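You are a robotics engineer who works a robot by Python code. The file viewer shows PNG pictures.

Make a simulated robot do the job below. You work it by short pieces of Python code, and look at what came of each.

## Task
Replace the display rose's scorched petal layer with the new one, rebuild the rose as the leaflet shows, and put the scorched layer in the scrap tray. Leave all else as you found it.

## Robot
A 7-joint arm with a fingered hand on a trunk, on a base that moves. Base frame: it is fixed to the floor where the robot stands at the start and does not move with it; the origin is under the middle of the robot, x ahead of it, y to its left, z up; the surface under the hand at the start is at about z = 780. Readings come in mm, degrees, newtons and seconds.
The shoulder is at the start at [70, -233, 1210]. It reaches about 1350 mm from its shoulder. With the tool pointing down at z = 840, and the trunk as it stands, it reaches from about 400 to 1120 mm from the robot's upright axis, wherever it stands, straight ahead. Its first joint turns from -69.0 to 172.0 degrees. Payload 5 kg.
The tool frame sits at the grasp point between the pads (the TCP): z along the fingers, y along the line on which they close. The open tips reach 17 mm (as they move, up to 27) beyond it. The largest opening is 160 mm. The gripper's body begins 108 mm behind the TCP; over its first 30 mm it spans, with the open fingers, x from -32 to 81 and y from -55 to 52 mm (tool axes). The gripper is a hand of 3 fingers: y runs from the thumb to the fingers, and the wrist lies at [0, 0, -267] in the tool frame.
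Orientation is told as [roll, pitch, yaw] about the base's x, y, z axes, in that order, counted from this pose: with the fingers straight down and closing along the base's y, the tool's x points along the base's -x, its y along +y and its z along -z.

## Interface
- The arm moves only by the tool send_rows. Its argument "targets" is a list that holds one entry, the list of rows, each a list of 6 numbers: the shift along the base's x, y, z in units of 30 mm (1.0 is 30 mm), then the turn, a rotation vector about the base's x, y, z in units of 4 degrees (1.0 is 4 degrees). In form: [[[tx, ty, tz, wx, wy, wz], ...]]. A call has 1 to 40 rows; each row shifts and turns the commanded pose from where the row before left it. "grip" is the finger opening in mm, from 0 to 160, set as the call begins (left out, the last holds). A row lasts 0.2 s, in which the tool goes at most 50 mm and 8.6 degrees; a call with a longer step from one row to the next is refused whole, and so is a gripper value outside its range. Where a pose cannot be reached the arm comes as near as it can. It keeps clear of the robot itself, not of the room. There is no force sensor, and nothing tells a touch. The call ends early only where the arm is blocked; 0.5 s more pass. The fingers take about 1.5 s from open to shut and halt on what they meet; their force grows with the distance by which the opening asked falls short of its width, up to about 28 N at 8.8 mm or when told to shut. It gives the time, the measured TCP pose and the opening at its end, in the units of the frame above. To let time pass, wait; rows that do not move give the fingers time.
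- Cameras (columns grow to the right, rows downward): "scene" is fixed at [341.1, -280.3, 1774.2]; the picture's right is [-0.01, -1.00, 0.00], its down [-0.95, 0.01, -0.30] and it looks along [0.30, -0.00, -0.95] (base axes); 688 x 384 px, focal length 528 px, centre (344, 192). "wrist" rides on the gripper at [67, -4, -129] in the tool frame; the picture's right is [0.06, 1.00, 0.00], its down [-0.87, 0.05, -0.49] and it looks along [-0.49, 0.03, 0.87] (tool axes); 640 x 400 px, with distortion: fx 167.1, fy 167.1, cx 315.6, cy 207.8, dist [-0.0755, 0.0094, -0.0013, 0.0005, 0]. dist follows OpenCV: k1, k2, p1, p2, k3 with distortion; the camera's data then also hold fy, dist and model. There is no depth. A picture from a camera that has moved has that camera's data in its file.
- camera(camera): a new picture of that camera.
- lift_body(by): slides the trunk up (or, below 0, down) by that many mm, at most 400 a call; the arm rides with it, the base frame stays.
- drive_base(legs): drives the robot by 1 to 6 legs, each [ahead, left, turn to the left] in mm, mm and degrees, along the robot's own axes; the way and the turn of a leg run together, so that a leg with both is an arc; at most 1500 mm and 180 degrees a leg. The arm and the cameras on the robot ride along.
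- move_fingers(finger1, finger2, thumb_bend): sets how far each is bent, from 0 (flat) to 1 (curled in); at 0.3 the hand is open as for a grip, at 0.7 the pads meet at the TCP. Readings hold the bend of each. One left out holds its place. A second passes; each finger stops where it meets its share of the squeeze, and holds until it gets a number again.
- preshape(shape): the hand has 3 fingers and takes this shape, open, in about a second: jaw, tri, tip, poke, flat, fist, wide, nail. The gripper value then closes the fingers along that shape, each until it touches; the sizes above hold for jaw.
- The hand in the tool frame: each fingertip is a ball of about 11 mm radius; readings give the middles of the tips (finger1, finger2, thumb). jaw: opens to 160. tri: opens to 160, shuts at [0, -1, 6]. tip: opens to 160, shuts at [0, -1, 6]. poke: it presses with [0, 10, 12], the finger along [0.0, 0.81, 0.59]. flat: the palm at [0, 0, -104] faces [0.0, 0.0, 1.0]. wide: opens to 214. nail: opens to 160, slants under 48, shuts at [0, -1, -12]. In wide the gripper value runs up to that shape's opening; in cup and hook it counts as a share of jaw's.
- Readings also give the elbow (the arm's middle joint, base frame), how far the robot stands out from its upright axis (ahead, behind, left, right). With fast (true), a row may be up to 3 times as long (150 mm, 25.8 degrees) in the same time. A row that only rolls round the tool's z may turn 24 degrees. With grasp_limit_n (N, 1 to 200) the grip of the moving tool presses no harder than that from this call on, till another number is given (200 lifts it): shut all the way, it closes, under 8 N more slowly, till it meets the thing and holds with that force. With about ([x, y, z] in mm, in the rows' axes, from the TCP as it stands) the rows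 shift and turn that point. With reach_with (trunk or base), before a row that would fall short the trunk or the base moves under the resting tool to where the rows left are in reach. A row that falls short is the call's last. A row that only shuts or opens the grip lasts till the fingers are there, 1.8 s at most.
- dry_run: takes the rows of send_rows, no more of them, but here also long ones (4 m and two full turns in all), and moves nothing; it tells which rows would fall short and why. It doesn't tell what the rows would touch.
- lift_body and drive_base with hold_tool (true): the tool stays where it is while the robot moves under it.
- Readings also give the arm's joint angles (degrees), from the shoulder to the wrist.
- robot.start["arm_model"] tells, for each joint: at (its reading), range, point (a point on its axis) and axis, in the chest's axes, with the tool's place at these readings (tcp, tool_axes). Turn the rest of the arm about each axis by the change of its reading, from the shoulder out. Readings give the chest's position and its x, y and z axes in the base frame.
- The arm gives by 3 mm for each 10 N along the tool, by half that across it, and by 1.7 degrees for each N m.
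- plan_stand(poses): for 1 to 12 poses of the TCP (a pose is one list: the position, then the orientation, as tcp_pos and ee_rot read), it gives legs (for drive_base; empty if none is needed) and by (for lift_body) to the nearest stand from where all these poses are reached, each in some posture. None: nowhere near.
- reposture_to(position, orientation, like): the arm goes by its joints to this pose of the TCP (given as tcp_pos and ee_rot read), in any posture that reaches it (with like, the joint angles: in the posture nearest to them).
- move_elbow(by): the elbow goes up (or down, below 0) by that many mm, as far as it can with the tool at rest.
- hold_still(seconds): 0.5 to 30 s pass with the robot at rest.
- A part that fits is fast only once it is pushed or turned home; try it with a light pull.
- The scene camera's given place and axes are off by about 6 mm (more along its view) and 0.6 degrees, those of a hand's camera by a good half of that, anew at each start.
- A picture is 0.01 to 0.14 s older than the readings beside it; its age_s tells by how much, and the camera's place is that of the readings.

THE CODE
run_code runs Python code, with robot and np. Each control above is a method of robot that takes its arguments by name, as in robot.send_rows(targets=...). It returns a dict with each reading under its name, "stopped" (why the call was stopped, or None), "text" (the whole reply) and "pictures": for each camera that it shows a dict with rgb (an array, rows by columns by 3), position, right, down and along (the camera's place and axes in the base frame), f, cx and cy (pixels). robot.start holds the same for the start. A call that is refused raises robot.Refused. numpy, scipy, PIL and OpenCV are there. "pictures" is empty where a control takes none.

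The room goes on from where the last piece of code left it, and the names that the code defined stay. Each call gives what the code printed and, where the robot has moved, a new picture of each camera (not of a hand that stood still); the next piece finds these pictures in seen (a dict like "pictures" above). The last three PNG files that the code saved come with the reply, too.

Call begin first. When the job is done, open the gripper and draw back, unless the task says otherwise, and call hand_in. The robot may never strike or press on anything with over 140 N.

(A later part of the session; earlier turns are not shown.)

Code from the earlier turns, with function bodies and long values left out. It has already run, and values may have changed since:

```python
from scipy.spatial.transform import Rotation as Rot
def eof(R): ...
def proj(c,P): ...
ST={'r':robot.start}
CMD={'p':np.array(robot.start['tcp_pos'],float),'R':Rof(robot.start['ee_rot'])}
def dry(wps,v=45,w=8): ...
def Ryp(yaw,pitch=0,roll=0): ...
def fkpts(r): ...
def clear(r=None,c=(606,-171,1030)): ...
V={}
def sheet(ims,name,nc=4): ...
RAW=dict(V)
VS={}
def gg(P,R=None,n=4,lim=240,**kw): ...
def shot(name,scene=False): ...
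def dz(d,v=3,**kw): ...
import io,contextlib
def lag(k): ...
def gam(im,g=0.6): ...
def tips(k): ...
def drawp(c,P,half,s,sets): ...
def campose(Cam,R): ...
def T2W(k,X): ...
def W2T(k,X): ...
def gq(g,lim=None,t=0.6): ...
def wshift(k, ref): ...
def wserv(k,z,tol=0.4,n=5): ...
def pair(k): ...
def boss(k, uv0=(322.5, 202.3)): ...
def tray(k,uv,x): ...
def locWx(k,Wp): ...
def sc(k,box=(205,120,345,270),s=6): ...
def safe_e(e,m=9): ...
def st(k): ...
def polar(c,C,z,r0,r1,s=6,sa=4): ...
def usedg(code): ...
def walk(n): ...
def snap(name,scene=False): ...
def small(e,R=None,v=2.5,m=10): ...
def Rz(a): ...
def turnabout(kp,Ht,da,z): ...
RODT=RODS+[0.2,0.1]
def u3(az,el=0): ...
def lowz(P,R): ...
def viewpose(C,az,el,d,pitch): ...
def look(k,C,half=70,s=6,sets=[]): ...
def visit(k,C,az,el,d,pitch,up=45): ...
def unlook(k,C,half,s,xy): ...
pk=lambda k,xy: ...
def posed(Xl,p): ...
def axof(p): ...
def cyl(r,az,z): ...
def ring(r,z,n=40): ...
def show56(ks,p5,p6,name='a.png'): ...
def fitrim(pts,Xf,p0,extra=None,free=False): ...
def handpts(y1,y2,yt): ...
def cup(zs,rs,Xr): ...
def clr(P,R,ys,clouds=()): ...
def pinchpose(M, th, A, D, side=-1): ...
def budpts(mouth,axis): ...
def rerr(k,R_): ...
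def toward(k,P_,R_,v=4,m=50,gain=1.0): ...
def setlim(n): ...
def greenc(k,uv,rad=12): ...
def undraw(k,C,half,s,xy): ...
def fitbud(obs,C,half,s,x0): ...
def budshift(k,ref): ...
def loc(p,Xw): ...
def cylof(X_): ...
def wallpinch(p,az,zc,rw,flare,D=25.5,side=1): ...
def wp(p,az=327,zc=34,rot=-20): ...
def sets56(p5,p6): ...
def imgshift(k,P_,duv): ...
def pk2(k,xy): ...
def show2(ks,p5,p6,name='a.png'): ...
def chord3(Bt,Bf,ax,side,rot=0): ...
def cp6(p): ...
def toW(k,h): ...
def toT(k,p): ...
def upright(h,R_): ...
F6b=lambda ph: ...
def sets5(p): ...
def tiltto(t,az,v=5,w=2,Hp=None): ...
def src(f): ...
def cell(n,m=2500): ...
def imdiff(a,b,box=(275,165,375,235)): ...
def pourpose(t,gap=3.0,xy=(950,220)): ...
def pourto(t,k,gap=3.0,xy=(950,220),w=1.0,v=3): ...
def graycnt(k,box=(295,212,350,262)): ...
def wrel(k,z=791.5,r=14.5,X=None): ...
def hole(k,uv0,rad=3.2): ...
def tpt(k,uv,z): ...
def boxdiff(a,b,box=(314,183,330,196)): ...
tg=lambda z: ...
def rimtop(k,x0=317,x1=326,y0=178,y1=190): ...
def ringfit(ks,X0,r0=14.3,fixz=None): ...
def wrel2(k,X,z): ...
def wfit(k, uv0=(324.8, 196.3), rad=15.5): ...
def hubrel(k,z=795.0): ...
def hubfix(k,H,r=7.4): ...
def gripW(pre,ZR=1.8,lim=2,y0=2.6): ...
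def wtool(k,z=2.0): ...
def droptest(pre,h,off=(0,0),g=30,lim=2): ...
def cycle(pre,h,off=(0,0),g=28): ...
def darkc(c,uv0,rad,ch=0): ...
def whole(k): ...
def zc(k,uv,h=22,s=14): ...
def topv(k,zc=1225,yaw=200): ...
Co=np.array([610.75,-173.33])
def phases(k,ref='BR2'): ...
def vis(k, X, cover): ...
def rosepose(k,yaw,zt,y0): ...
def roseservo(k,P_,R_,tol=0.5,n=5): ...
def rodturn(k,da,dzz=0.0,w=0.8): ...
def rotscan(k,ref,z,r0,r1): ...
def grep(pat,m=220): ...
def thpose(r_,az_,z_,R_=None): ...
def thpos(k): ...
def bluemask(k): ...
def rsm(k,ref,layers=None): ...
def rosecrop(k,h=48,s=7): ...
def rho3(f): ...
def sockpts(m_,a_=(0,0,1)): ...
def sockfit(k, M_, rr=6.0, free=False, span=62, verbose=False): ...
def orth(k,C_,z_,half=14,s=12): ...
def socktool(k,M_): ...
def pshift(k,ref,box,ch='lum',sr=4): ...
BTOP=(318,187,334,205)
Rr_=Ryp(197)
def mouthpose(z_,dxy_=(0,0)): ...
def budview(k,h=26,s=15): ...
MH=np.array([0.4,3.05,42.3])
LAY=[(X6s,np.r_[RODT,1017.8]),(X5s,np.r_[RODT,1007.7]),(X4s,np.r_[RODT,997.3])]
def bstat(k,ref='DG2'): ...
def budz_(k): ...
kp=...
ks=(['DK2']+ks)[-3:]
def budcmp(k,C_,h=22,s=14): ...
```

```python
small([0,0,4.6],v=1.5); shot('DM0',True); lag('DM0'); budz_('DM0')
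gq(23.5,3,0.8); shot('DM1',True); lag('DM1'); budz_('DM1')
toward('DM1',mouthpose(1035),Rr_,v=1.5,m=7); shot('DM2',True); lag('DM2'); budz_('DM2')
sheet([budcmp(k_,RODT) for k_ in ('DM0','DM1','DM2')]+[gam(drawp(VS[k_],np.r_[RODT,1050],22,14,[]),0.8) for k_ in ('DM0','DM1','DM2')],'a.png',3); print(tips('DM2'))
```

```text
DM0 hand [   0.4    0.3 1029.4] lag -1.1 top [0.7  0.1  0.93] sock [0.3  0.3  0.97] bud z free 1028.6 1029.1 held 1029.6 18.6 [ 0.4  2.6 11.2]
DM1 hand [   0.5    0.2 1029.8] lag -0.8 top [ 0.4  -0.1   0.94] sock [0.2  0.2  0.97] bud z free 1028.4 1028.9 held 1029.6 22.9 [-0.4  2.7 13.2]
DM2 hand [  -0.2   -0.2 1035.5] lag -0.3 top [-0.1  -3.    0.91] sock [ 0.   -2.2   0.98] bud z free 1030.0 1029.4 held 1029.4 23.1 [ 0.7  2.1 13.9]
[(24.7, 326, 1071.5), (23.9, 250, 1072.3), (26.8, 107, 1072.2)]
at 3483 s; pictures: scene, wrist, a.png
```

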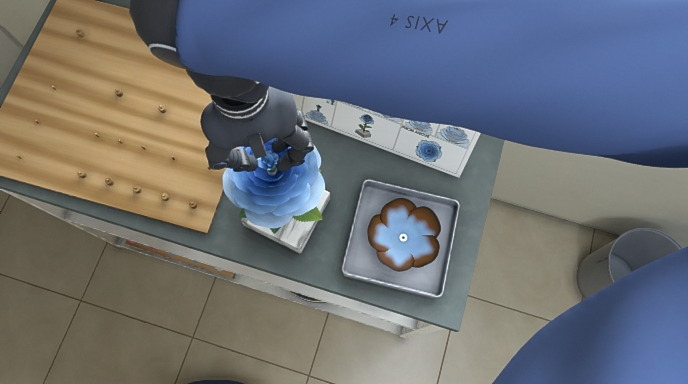

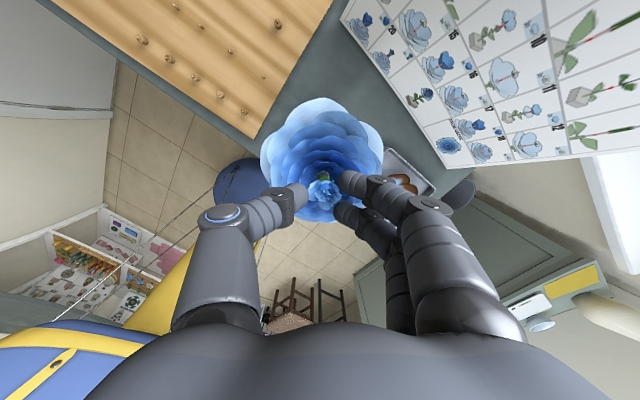

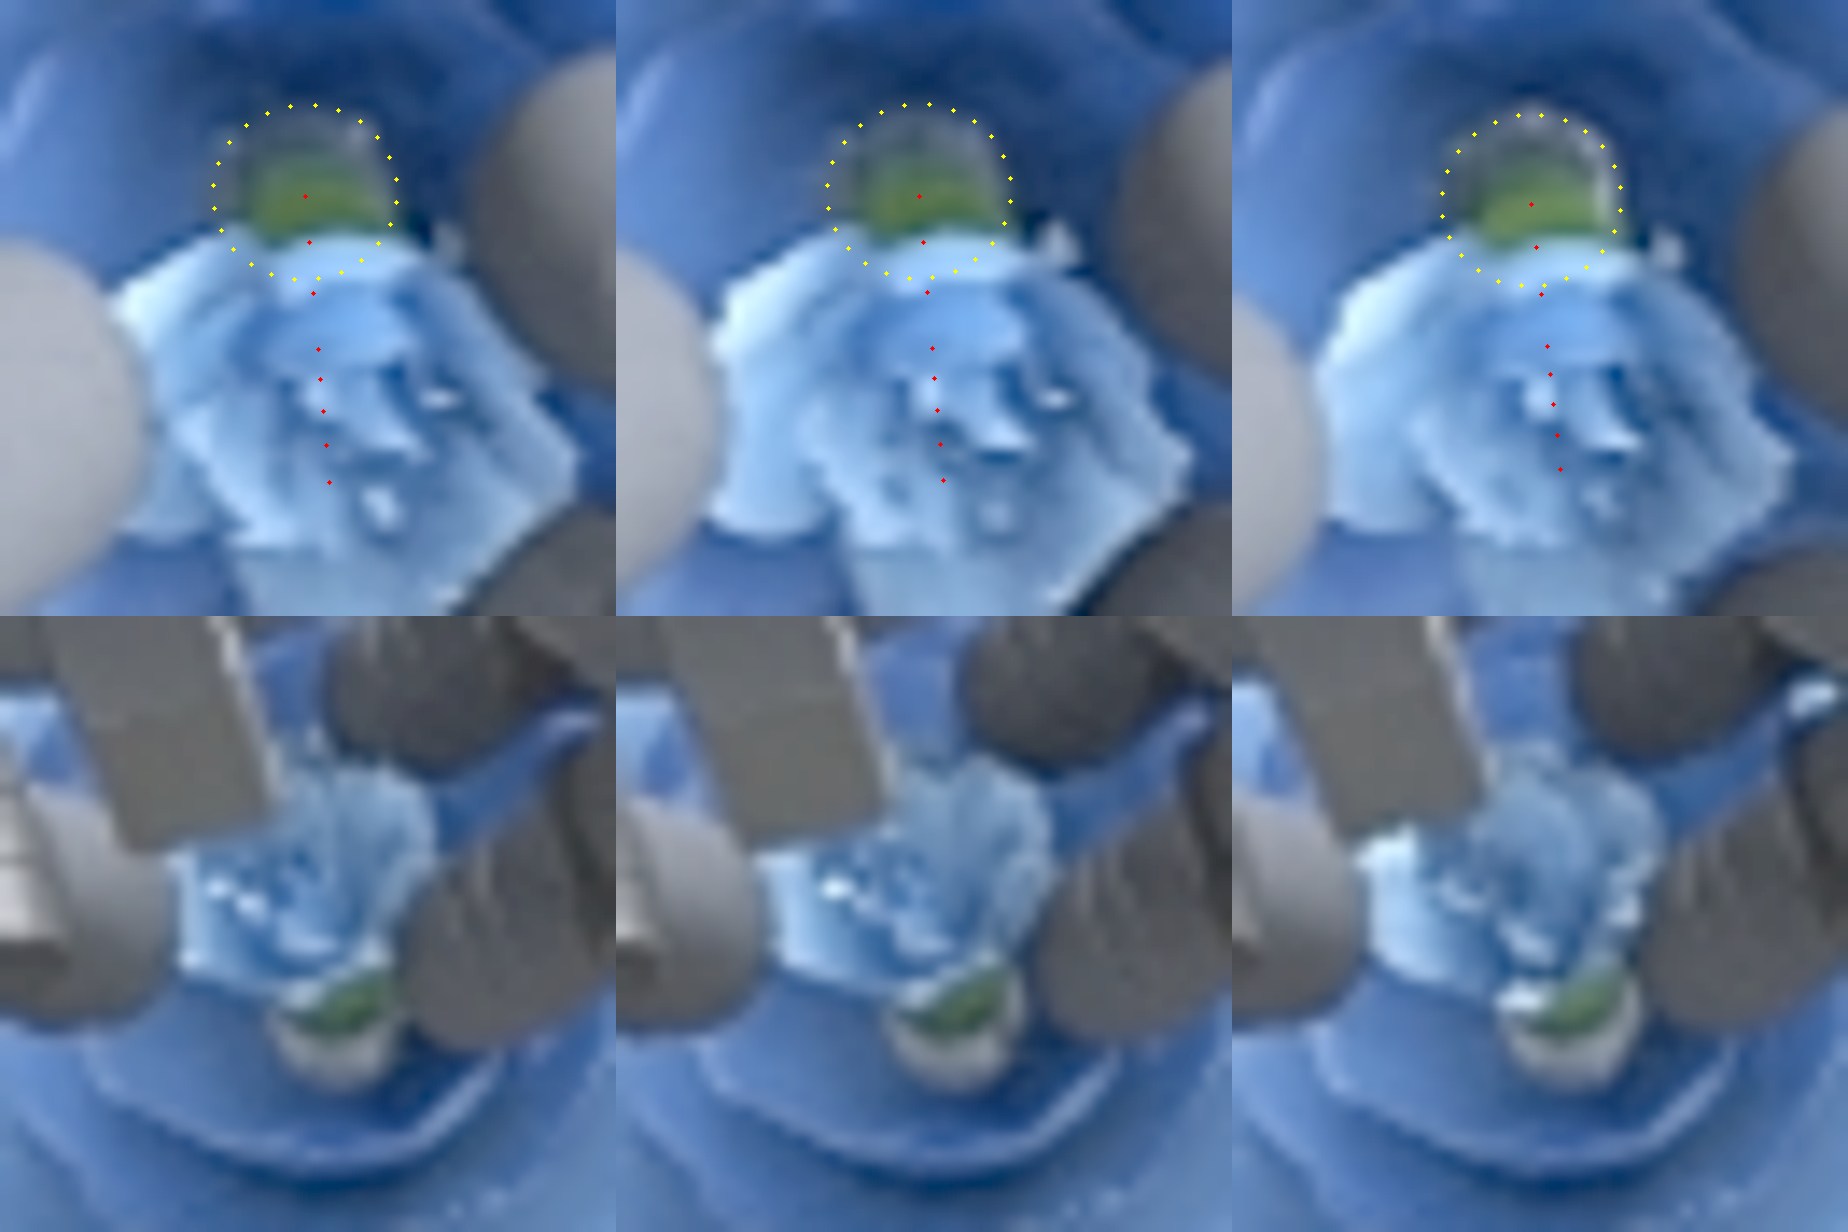

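```python
gq(10,2,1.0); shot('DN0',True); lag('DN0'); budz_('DN0'); print(ST['r']['fingertips'])
setlim(15); shot('DN1',True); lag('DN1'); budz_('DN1')
kp='DN1'; ks=[kp]
for i in range(5):
    m_=T2W(kp,MH)[0]-np.r_[RODT,0]; e_=np.r_[-m_[:2]*0.6,-1.5]
    if m_[2]<1028.5: break
    small(e_,v=1,m=3); kp='DO%d'%i; shot(kp,True); lag(kp); lz=budz_(kp); ks.append(kp); print('    ',rsm(kp,'DN1',LAY[1:]))
    if lz>4.2: break
ks=ks[-3:]
sheet([budcmp(k_,RODT) for k_ in ks]+[gam(drawp(VS[k_],np.r_[RODT,1050],22,14,[]),0.8) for k_ in ks],'a.png',3)
```

```text
DN0 hand [  -0.3   -0.1 1035.4] lag -0.4 top [-0.9  -3.    0.89] sock [ 0.   -2.3   0.97] bud z free 1030.0 1029.2 held 1029.3 19.1 [-0.5  1.8 12.4]
[[14.9, 19.3, 5.4], [-15.1, 20.0, 5.7], [-0.4, -22.6, 6.0]]
DN1 hand [   0.     0.1 1035.7] lag -0.1 top [-0.2  -3.1   0.85] sock [ 0.   -2.2   0.98] bud z free 1029.3 1028.7 held 1029.5 17.6 [ 0.   3.3 10.7]
DO0 hand [  -0.1   -0.4 1035.5] lag 1.2 top [-0.6  -3.    0.89] sock [-0.3  -2.4   0.97] bud z free 1030.0 1028.8 held 1029.5 17.7 [ 0.   3.3 10.7]
     [tilt 0.2 az 307 rot -0.3 n 61] [tilt 0.1 az 173 rot -0.0 n 44]
DO1 hand [   0.6   -0.3 1034.8] lag 2.0 top [-0.7  -2.9   0.86] sock [-0.4  -2.    0.96] bud z free 1028.1 1027.5 held 1029.0 18.0 [ 0.   3.3 10.7]
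     [tilt 0.3 az 323 rot -0.1 n 61] [tilt 0.1 az 9 rot 0.0 n 44]
DO2 hand [  -0.3    0.3 1032.5] lag 1.2 top [-0.8  -2.9   0.86] sock [ 0.2  -2.4   0.97] bud z free 1027.0 1025.6 held 1026.7 18.1 [ 0.   3.3 10.7]
     [tilt 0.2 az 355 rot -0.9 n 60] [tilt 0.1 az 21 rot 0.1 n 44]
DO3 hand [  -0.2    0.1 1031.4] lag 1.6 top [-0.8  -2.9   0.87] sock [ 0.1  -2.5   0.95] bud z free 1025.8 1024.0 held 1025.6 18.1 [ 0.   3.3 10.7]
     [tilt 0.3 az 246 rot -0.7 n 57] [tilt 0.1 az 247 rot 0.4 n 41]
DO4 hand [   0.     0.3 1029.7] lag 1.4 top [-0.8  -2.9   0.87] sock [-0.2  -2.3   0.93] bud z free 1023.5 1022.2 held 1023.8 18.1 [ 0.   3.3 10.7]
     [tilt 0.1 az 118 rot -0.5 n 55] [tilt 0.2 az 110 rot 0.1 n 41]
at 3493 s; pictures: scene, wrist, a.png
```

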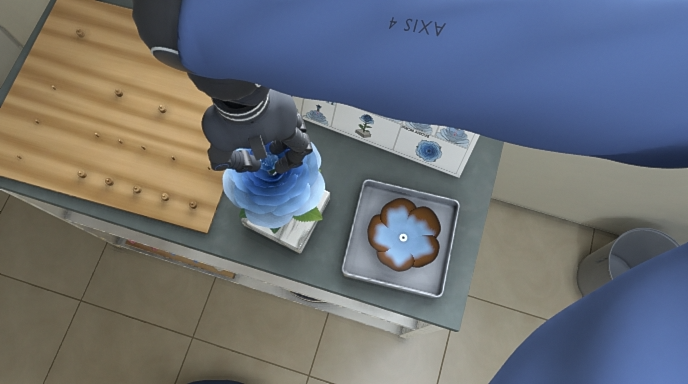

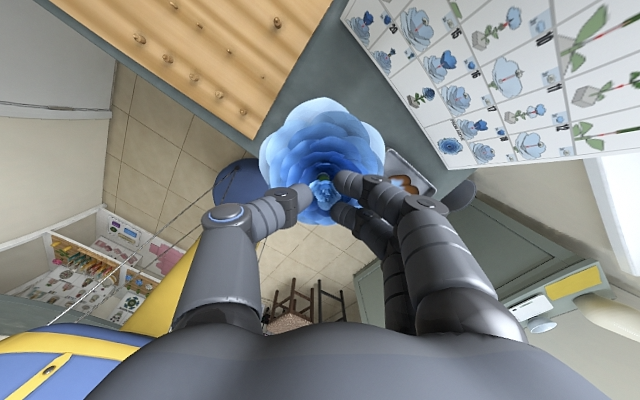

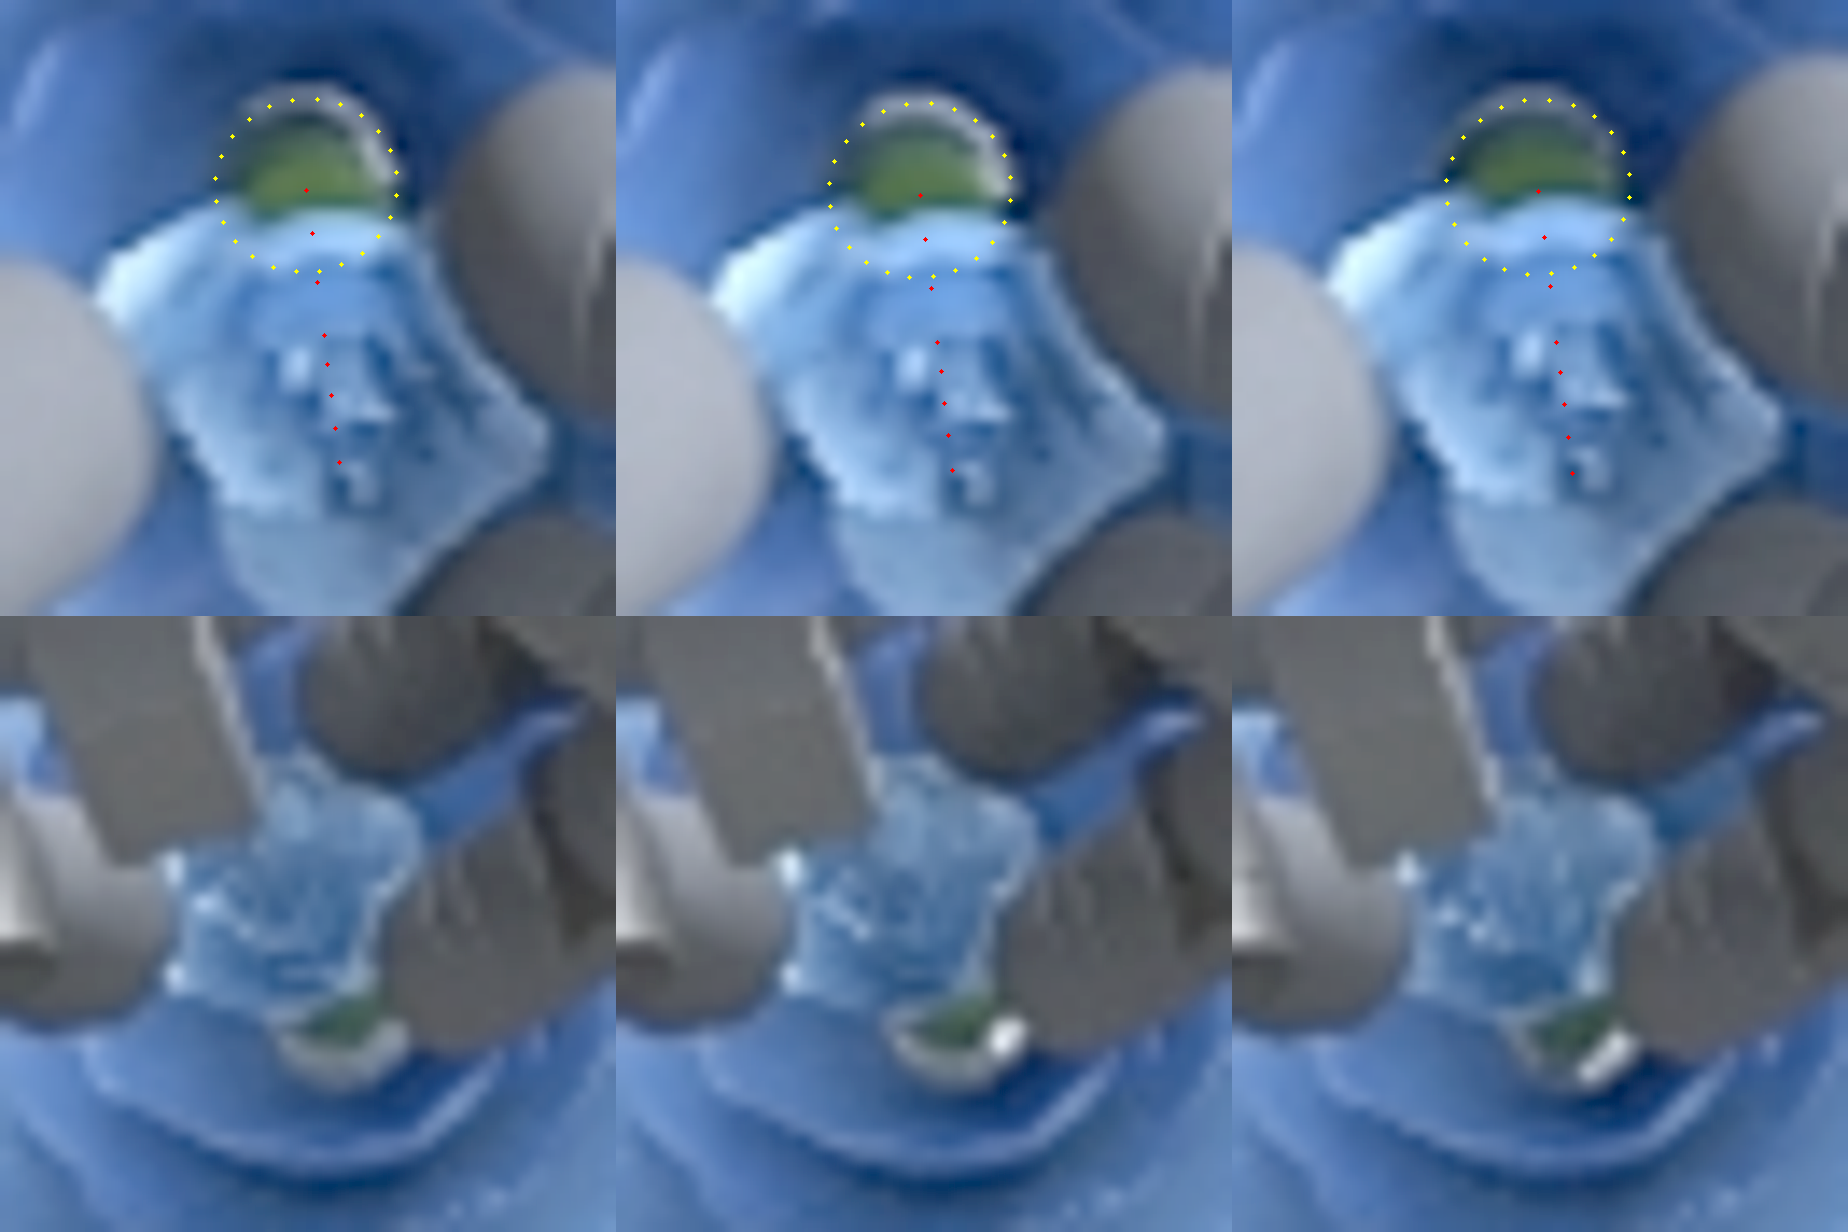

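```python
small([0,0,1.4],v=1); shot('DP0',True); lag('DP0'); budz_('DP0')
gq(24,3,0.8); shot('DP1',True); lag('DP1'); budz_('DP1')
small([0,0,5],v=1.5); gq(34,200); shot('DP2',True); lag('DP2'); print(V['DP2']['tcp'])
sheet([budcmp(k_,RODT) for k_ in ('DP0','DP1','DP2')]+[budcmp(k_,Co) for k_ in ('bud_h','bud_1','z2')],'a.png',3)
for k_ in RAW:
    if k_=='top1' or list(RAW).index(k_)<75: print(k_,V[k_]['position'].round(),eof(V[k_]['R']).round(),end=' | ')
```

```text
DP0 hand [  -0.3    0.2 1029.8] lag 0.1 top [-0.7  -3.    0.85] sock [-0.2  -2.5   0.95] bud z free 1024.1 1022.5 held 1023.8 18.1 [ 0.   3.3 10.7]
DP1 hand [  -0.6   -0.1 1028.8] lag -0.9 top [-0.9  -2.7   0.88] sock [-0.1  -2.4   0.95] bud z free 1024.6 1023.0 held 1023.4 22.4 [-0.1  2.6 13.2]
[ 613.07 -173.14 1075.45]
b0 [ 736.   53. 1262.] [-0.  0.  0.] | b1 [ 767.   52. 1031.] [ 0.  0. -0.] | b2 [ 846.    0. 1021.] [0. 0. 0.] | c0 [ 846.  -48. 1031.] [ 0.  0. 40.] | c1 [ 894.  -65. 1030.] [ 0. -0. 85.] | c2 [ 928.  -24. 1042.] [  0.  -0. 130.] | c3 [ 925.   17. 1037.] [  0.  -0. 170.] | c4 [ 877.   20. 1051.] [ -0.  20. 120.] | c5 [ 846.  -21. 1033.] [ 0. -0. 60.] | c6 [747.  29. 973.] [  0. -25. -10.] | c7 [827. 115. 992.] [ -0. -20. -50.] | c8 [897. 130. 979.] [  0. -25. -85.] | c9 [ 906.   59. 1011.] [ -0.  -0. -85.] | c10 [ 806.   74. 1093.] [  0.   0. -40.] | r0 [ 608. -180. 1242.] [ 0. -0. -0.] | r1 [ 542. -181. 1233.] [-0. -0. -0.] | r2 [ 614. -235. 1233.] [-0.  0. 90.] | r3 [ 615. -404. 1170.] [  0. -40.  90.] | r4 [ 614. -432. 1071.] [  0. -60.  90.] | r5 [ 614. -436. 1000.] [  1. -70.  89.] | s90 [ 616. -361. 1079.] [  1. -60.  89.] | s130 [ 736. -312. 1078.] [ -0. -60. 131.] | s50 [ 490. -323. 1078.] [  1. -60.  50.] | h_jaw_100 [ 568. -396. 1308.] [ -0. -72.  90.] | h_jaw_50 [ 568. -396.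 1308.] [ -0. -72.  90.] | h_jaw_26 [ 568. -396. 1308.] [ -0. -72.  90.] | h_jaw_0 [ 568. -396. 1308.] [ -0. -72.  90.] | h_tri_100 [ 568. -396. 1308.] [ -0. -72.  90.] | h_tri_50 [ 568. -396. 1308.] [ -0. -72.  90.] | h_tri_26 [ 568. -396. 1308.] [ -0. -72.  90.] | h_tri_0 [ 568. -396. 1308.] [ -0. -72.  90.] | h_tip_100 [ 568. -396. 1308.] [ -0. -72.  90.] | h_tip_50 [ 568. -396. 1308.] [ -0. -72.  90.] | h_tip_26 [ 568. -396. 1308.] [ -0. -72.  90.] | h_tip_0 [ 568. -396. 1308.] [ -0. -72.  90.] | h_nail_100 [ 568. -396. 1308.] [ -0. -72.  90.] | h_nail_50 [ 568. -396. 1308.] [ -0. -72.  90.] | h_nail_26 [ 568. -396. 1308.] [ -0. -72.  90.] | h_nail_0 [ 568. -396. 1308.] [ -0. -72.  90.] | p0 [786. 183. 990.] [  0.   0. -20.] | p1 [781. 232. 898.] [  0. -45. -30.] | p2 [806. 215. 848.] [ -0. -55. -30.] | p3 [781. 183. 862.] [ -0. -50.  -0.] | w0 [676.  82. 989.] [ 0. -0. -0.] | w1 [626.  82. 990.] [-0. -0. -0.] | w2 [666.  40. 992.] [ 0. -0. 60.] | t0 [805. 167. 990.] [ 0.  0. -0.] | t1 [806. 170. 992.] [ 0.  0. -0.] | t2 [804. 170. 991.] [ 0.  0. -0.] | t3 [805. 169. 992.] [ 0.  0. -0.] | t4 [805. 171. 991.] [ 0.  0. -0.] | t5 [806. 169. 992.] [ 0.  0. -0.] | u0 [806. 170. 991.] [ 0.  0. -0.] | u1 [805. 169. 990.] [ 0.  0. -0.] | u2 [806. 169. 990.] [ 0.  0. -0.] | u3 [806. 169. 990.] [ 0.  0. -0.] | u4 [806. 171. 991.] [ 0.  0. -0.] | u5 [805. 168. 991.] [ 0.  0. -0.] | top0 [ 617. -173. 1224.] [ 0.  0. -0.] | bud_h [ 673. -150. 1223.] [  -0.   -0. -170.] | bud_1 [ 673. -150. 1205.] [  -0.   -0. -170.] | bud_2 [ 673. -149. 1200.] [  -0.   -0. -170.] | bud_g [ 673. -149. 1203.] [  -0.    0. -170.] | bud_3 [ 673. -151. 1207.] [  -0.    0. -170.] | bud_4 [ 672. -151. 1205.] [  -0.   -0. -170.] | bud_5 [ 673. -150. 1221.] [  -0.   -0. -170.] | top1 [ 612. -173. 1224.] [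  -0.   -0. -170.] | d0 [ 661. -129. 1211.] [  -0.   -0. -148.] | d1 [ 661. -130. 1209.] [  -0.   -0. -148.] | d2 [ 661. -131. 1207.] [  -0.   -0. -148.] | d3 [ 661. -130. 1205.] [  -0.   -0. -148.] | d4 [ 661. -130. 1203.] [  -0.   -0. -148.] | d5 [ 661. -130. 1201.] [  -0.   -0. -148.] | e0 [ 660. -130. 1203.] [  -0.   -0. -148.] | e26 [ 660. -130. 1203.] [  -0.   -0. -148.] |
at 3499 s; pictures: scene, wrist, a.png
```

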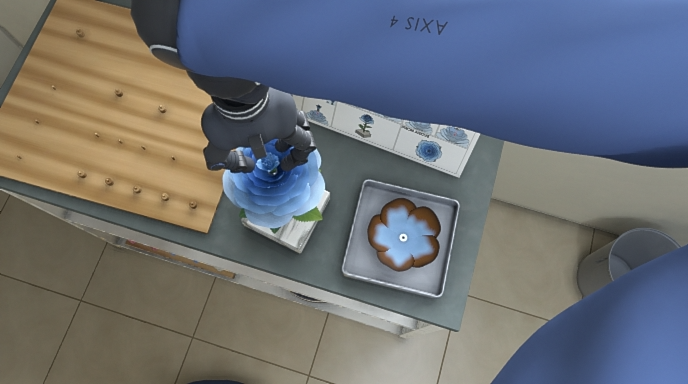

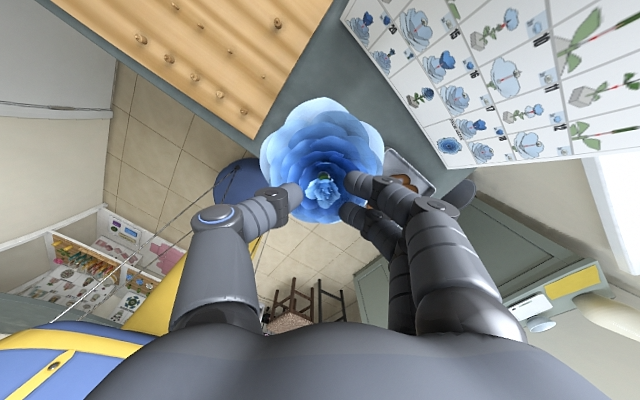

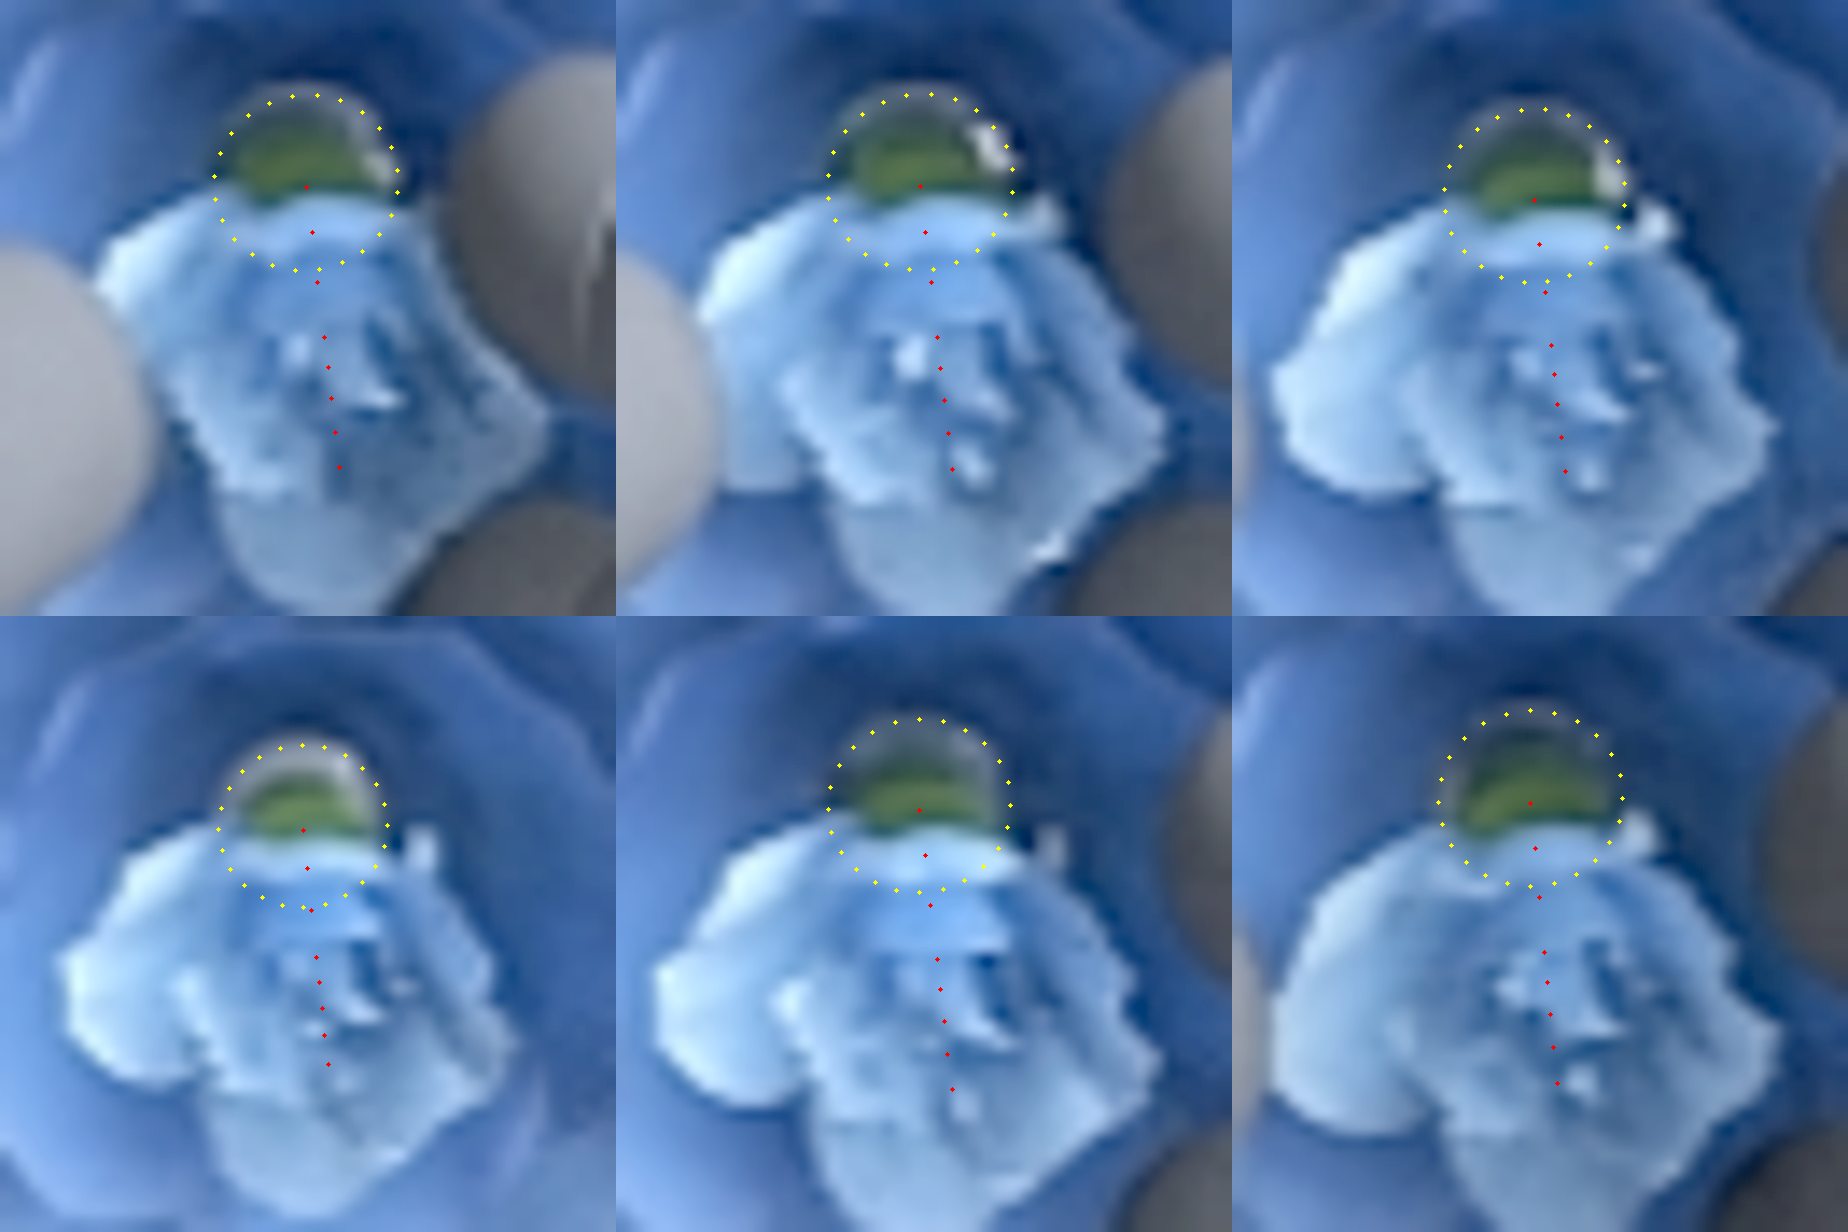

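```python
small([0,0,9],v=3); dz(15,v=8,quiet=True); gq(130,200,1.2); topv('DQ1',1228)
print([rotscan('DQ1','CM1',*a_) for a_ in ((1056,20,36),(1050,29,44),(1042,39,56))])
sheet([polar(V['DQ1'],RODT,1056,15,50,s=7),polar(V['top1'],Co,1056,15,50,s=7),polar(V['DQ1'],RODT,1025,35,85,s=6),polar(V['top1'],Co,1025,35,85,s=6)],'a.png',1)
sheet([drawp(V['top1'],np.r_[Co,1030],85,5,[]),drawp(V['DQ1'],np.r_[RODT,1030],85,5,[])],'b.png',2)
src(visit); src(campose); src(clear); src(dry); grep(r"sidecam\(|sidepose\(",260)
```

```text
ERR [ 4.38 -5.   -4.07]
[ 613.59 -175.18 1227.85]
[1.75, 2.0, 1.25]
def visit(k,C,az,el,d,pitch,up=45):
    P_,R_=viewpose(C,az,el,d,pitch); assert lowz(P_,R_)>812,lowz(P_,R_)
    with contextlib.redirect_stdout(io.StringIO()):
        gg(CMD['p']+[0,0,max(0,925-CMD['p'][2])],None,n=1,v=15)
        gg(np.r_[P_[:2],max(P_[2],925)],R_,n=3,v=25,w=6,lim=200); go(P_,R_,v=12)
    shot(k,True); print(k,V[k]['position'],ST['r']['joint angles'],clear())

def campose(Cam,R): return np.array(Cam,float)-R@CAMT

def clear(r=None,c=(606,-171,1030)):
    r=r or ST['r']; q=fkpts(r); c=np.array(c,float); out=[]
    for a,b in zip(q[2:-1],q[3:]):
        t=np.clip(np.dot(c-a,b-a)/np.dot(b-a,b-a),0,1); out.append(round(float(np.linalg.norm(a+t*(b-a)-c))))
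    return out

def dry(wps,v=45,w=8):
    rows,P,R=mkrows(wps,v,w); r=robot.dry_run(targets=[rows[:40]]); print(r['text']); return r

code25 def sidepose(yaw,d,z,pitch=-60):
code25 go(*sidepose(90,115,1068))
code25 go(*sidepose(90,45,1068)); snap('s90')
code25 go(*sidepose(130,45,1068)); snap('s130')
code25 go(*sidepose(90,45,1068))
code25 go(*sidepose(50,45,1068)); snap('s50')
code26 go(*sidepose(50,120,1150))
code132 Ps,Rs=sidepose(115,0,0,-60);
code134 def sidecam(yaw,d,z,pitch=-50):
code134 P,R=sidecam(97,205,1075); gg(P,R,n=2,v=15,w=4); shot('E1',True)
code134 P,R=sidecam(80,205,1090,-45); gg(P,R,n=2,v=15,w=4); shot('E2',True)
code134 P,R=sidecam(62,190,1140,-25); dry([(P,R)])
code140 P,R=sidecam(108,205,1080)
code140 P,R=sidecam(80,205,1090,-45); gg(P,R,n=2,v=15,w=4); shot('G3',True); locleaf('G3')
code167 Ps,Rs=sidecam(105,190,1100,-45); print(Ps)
at 3506 s; pictures: scene, wrist, a.png, b.png
```

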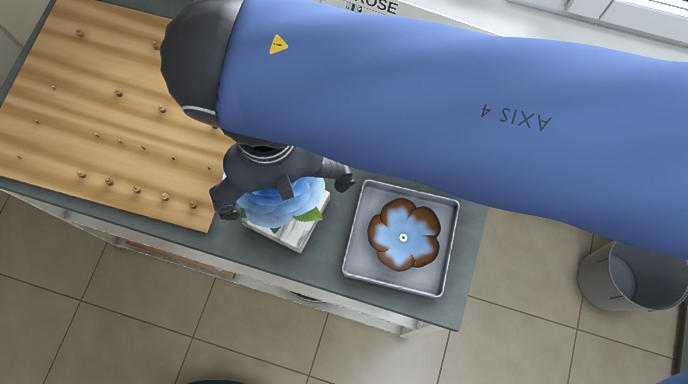

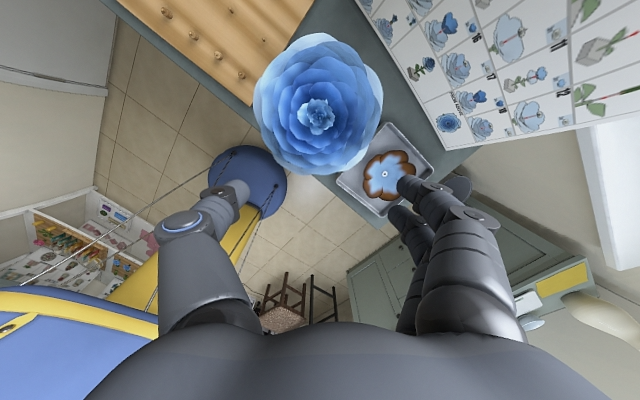

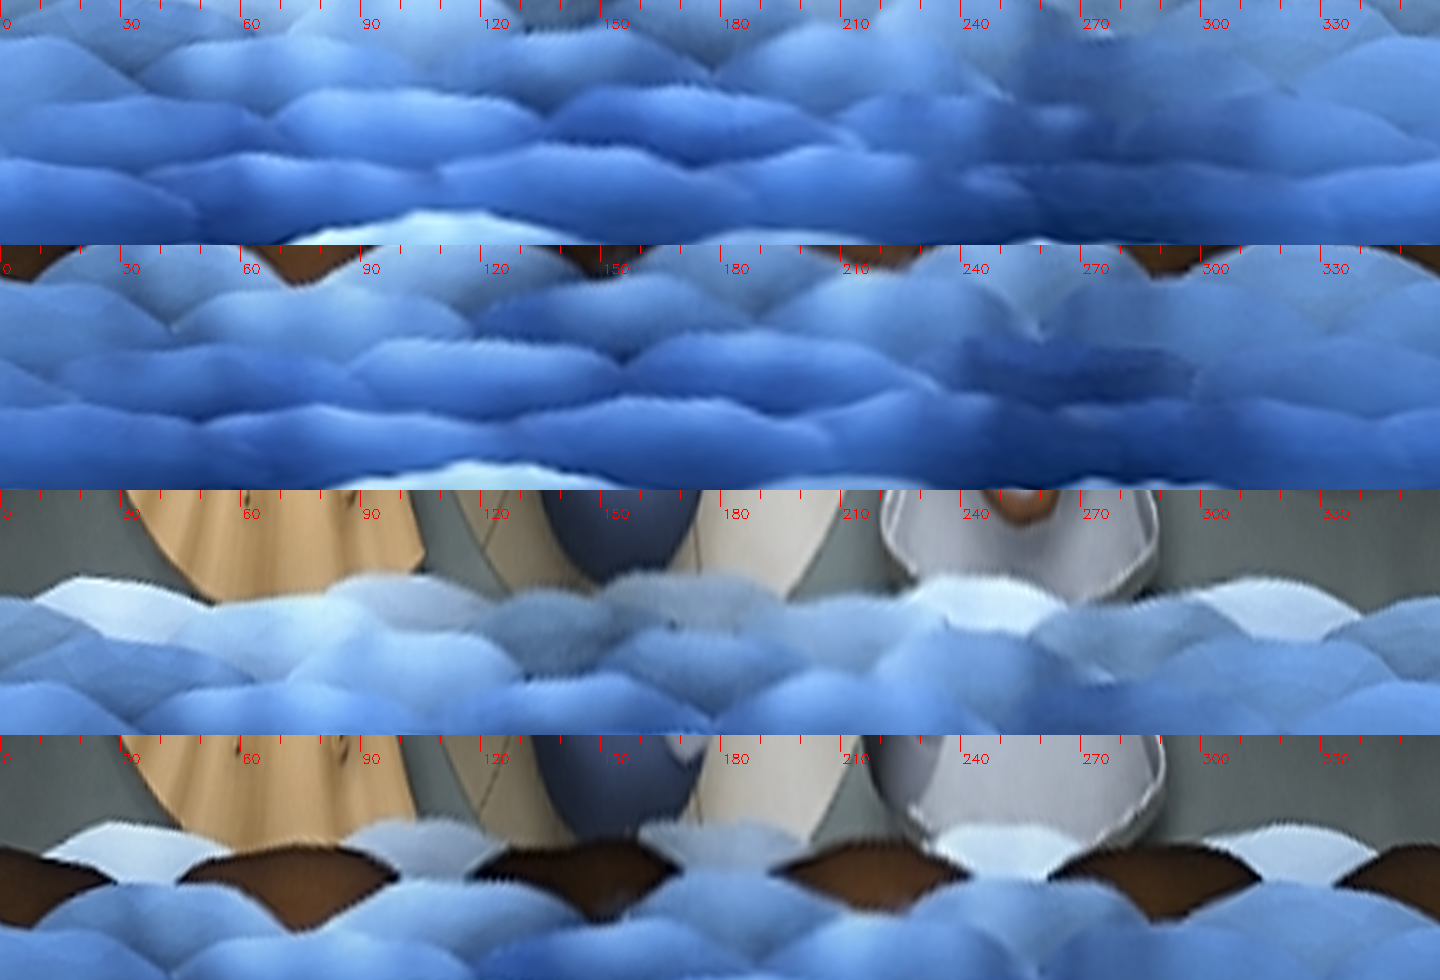

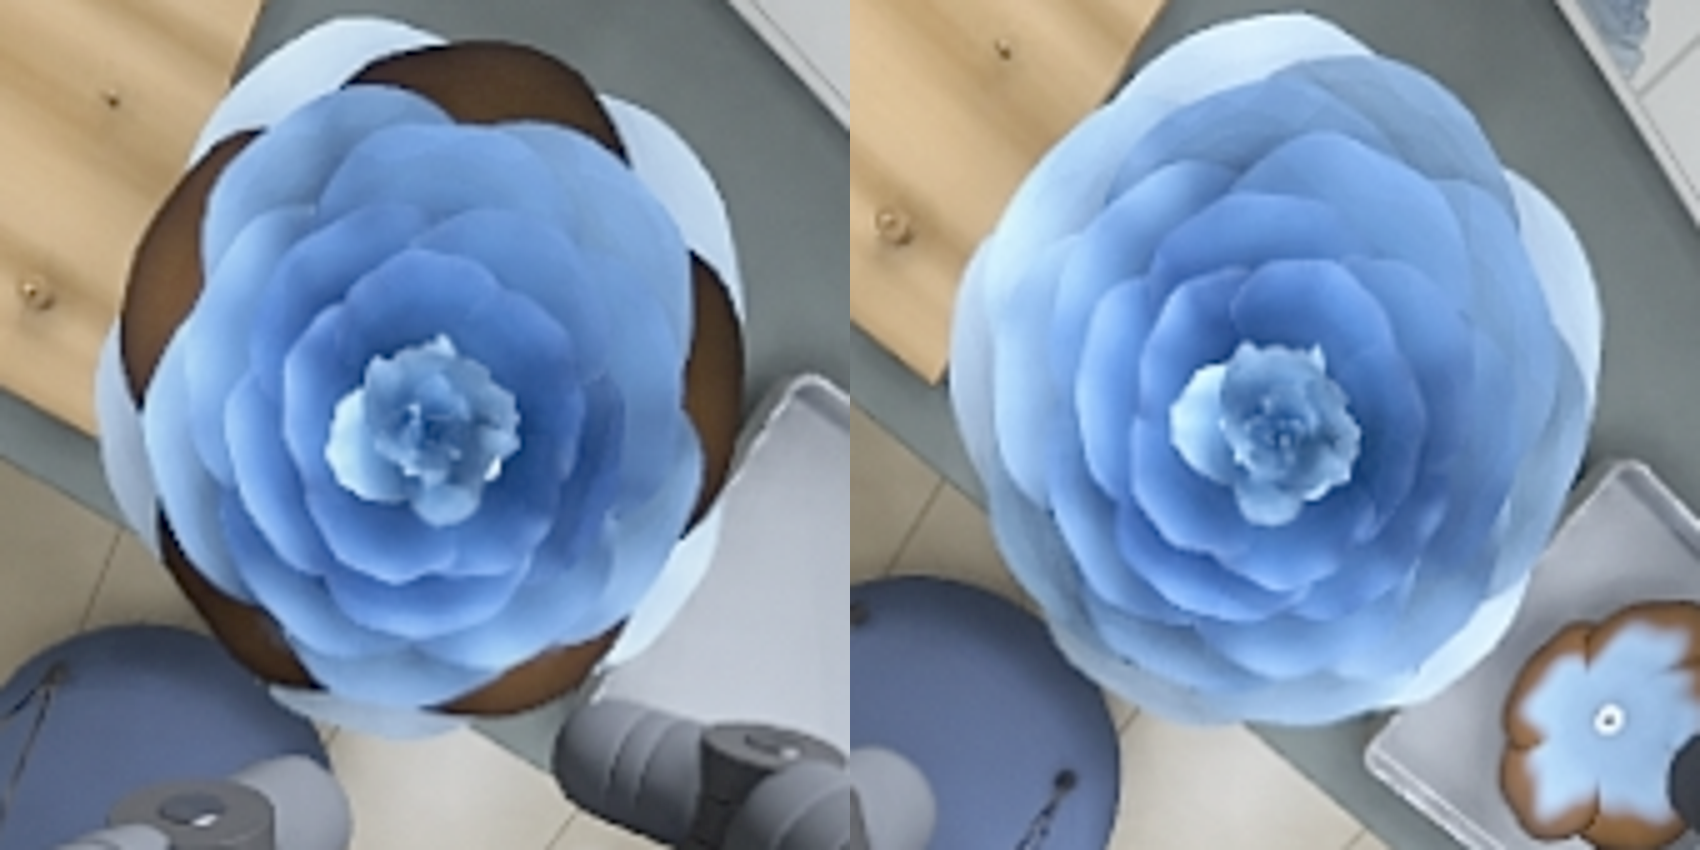

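```python
for k_ in ('s90','s50','s130','r3','r4','r5'): print(k_,V[k_]['tcp'].round(),V[k_]['position'].round(),eof(V[k_]['R']).round(),RAW[k_]['r']['opening'],RAW[k_]['r']['joint angles'])
print([ (k_,V[k_]['position'].round().tolist(),eof(V[k_]['R']).round().tolist(),RAW[k_]['r']['joint angles']) for k_ in RAW if abs(eof(V[k_]['R'])[1])>30 and np.linalg.norm(V[k_]['position'][:2]-RODT)<300 and list(RAW).index(k_)>80])
sheet([gam(drawp(V[k_],np.r_[Co,1020],90,5,[]),0.85) for k_ in ('s90','r4')],'a.png',2)
print(ST['r']['joint angles'],ST['r']['elbow'],ST['r']['chest position']); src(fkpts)
```

```text
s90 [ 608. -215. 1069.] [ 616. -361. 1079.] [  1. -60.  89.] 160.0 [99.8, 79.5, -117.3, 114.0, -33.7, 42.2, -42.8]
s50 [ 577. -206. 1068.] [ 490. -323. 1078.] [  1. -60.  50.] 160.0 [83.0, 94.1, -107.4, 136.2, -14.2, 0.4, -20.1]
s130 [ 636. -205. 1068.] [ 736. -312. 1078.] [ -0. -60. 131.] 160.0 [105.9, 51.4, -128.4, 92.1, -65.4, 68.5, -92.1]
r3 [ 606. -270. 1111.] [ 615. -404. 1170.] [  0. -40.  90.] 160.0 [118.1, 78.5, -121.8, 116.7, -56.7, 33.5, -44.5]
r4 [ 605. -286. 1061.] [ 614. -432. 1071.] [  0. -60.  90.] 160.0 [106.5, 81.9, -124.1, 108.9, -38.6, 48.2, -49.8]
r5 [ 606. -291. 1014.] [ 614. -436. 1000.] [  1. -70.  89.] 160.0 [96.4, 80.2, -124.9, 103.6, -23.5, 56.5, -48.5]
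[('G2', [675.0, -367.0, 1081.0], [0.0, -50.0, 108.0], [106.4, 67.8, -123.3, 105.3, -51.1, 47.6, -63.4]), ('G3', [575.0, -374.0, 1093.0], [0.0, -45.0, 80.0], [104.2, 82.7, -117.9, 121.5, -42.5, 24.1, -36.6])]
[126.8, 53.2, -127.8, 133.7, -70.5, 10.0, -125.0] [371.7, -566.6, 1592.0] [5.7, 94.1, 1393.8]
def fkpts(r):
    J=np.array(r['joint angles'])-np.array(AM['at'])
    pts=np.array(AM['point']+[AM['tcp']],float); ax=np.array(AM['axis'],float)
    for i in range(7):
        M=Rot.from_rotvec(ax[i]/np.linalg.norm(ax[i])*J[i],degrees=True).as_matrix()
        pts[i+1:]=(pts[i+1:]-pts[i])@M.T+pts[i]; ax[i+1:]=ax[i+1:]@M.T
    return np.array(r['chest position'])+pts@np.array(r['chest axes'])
at 3506 s; pictures: a.png
```

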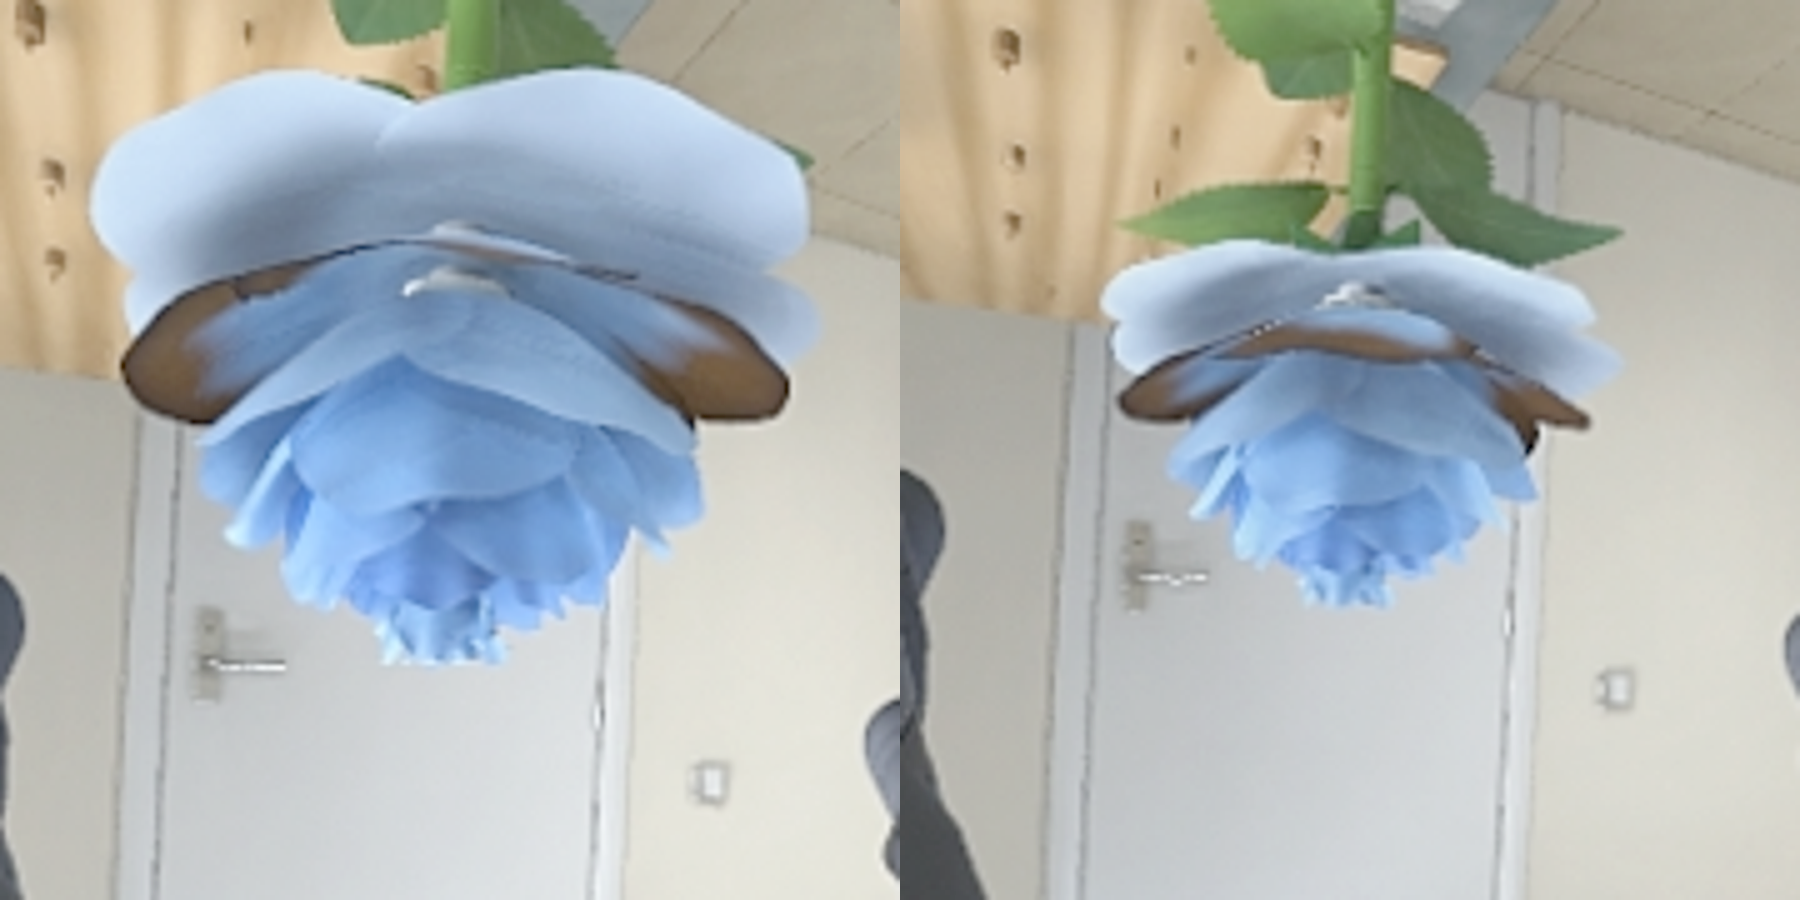

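```python
Rz5=Rot.from_euler('z',5,degrees=True).as_matrix()
def likepose(k): return Rz5@(V[k]['tcp']-np.r_[Co,0])+np.r_[RODT,0],Rz5@V[k]['R']
ROFF=V['DQ1']['R'].T@CMD['R']; POFF=CMD['p']-V['DQ1']['tcp']
P4_,R4_=likepose('r4'); print(P4_,eof(R4_))
gq(160,200)
with contextlib.redirect_stdout(io.StringIO()):
    dz(60,v=15,quiet=True); gg(np.r_[595,-250,1160],Ryp(145)@ROFF,n=2,v=20,w=6); gg(np.r_[615,-295,1160],Ryp(95)@ROFF,n=2,v=20,w=6)
print(ST['r']['joint angles'],clear()); dry([(P4_+[0,0,90],R4_),(P4_,R4_)])
```

```text
[ 619.11 -288.78 1061.2 ] [  0.35 -59.9   94.91]
[130.8, 58.7, -126.9, 121.9, -79.2, 16.4, -37.4] [640, 497, 413, 361, 178]
every row is in reach
fingertips at the last pose, as now bent (base frame): [[534.0, -307.0, 1041.0], [533.0, -292.0, 1067.0], [715.0, -276.0, 1054.0]]
at 3514 s; pictures: scene, wrist
```

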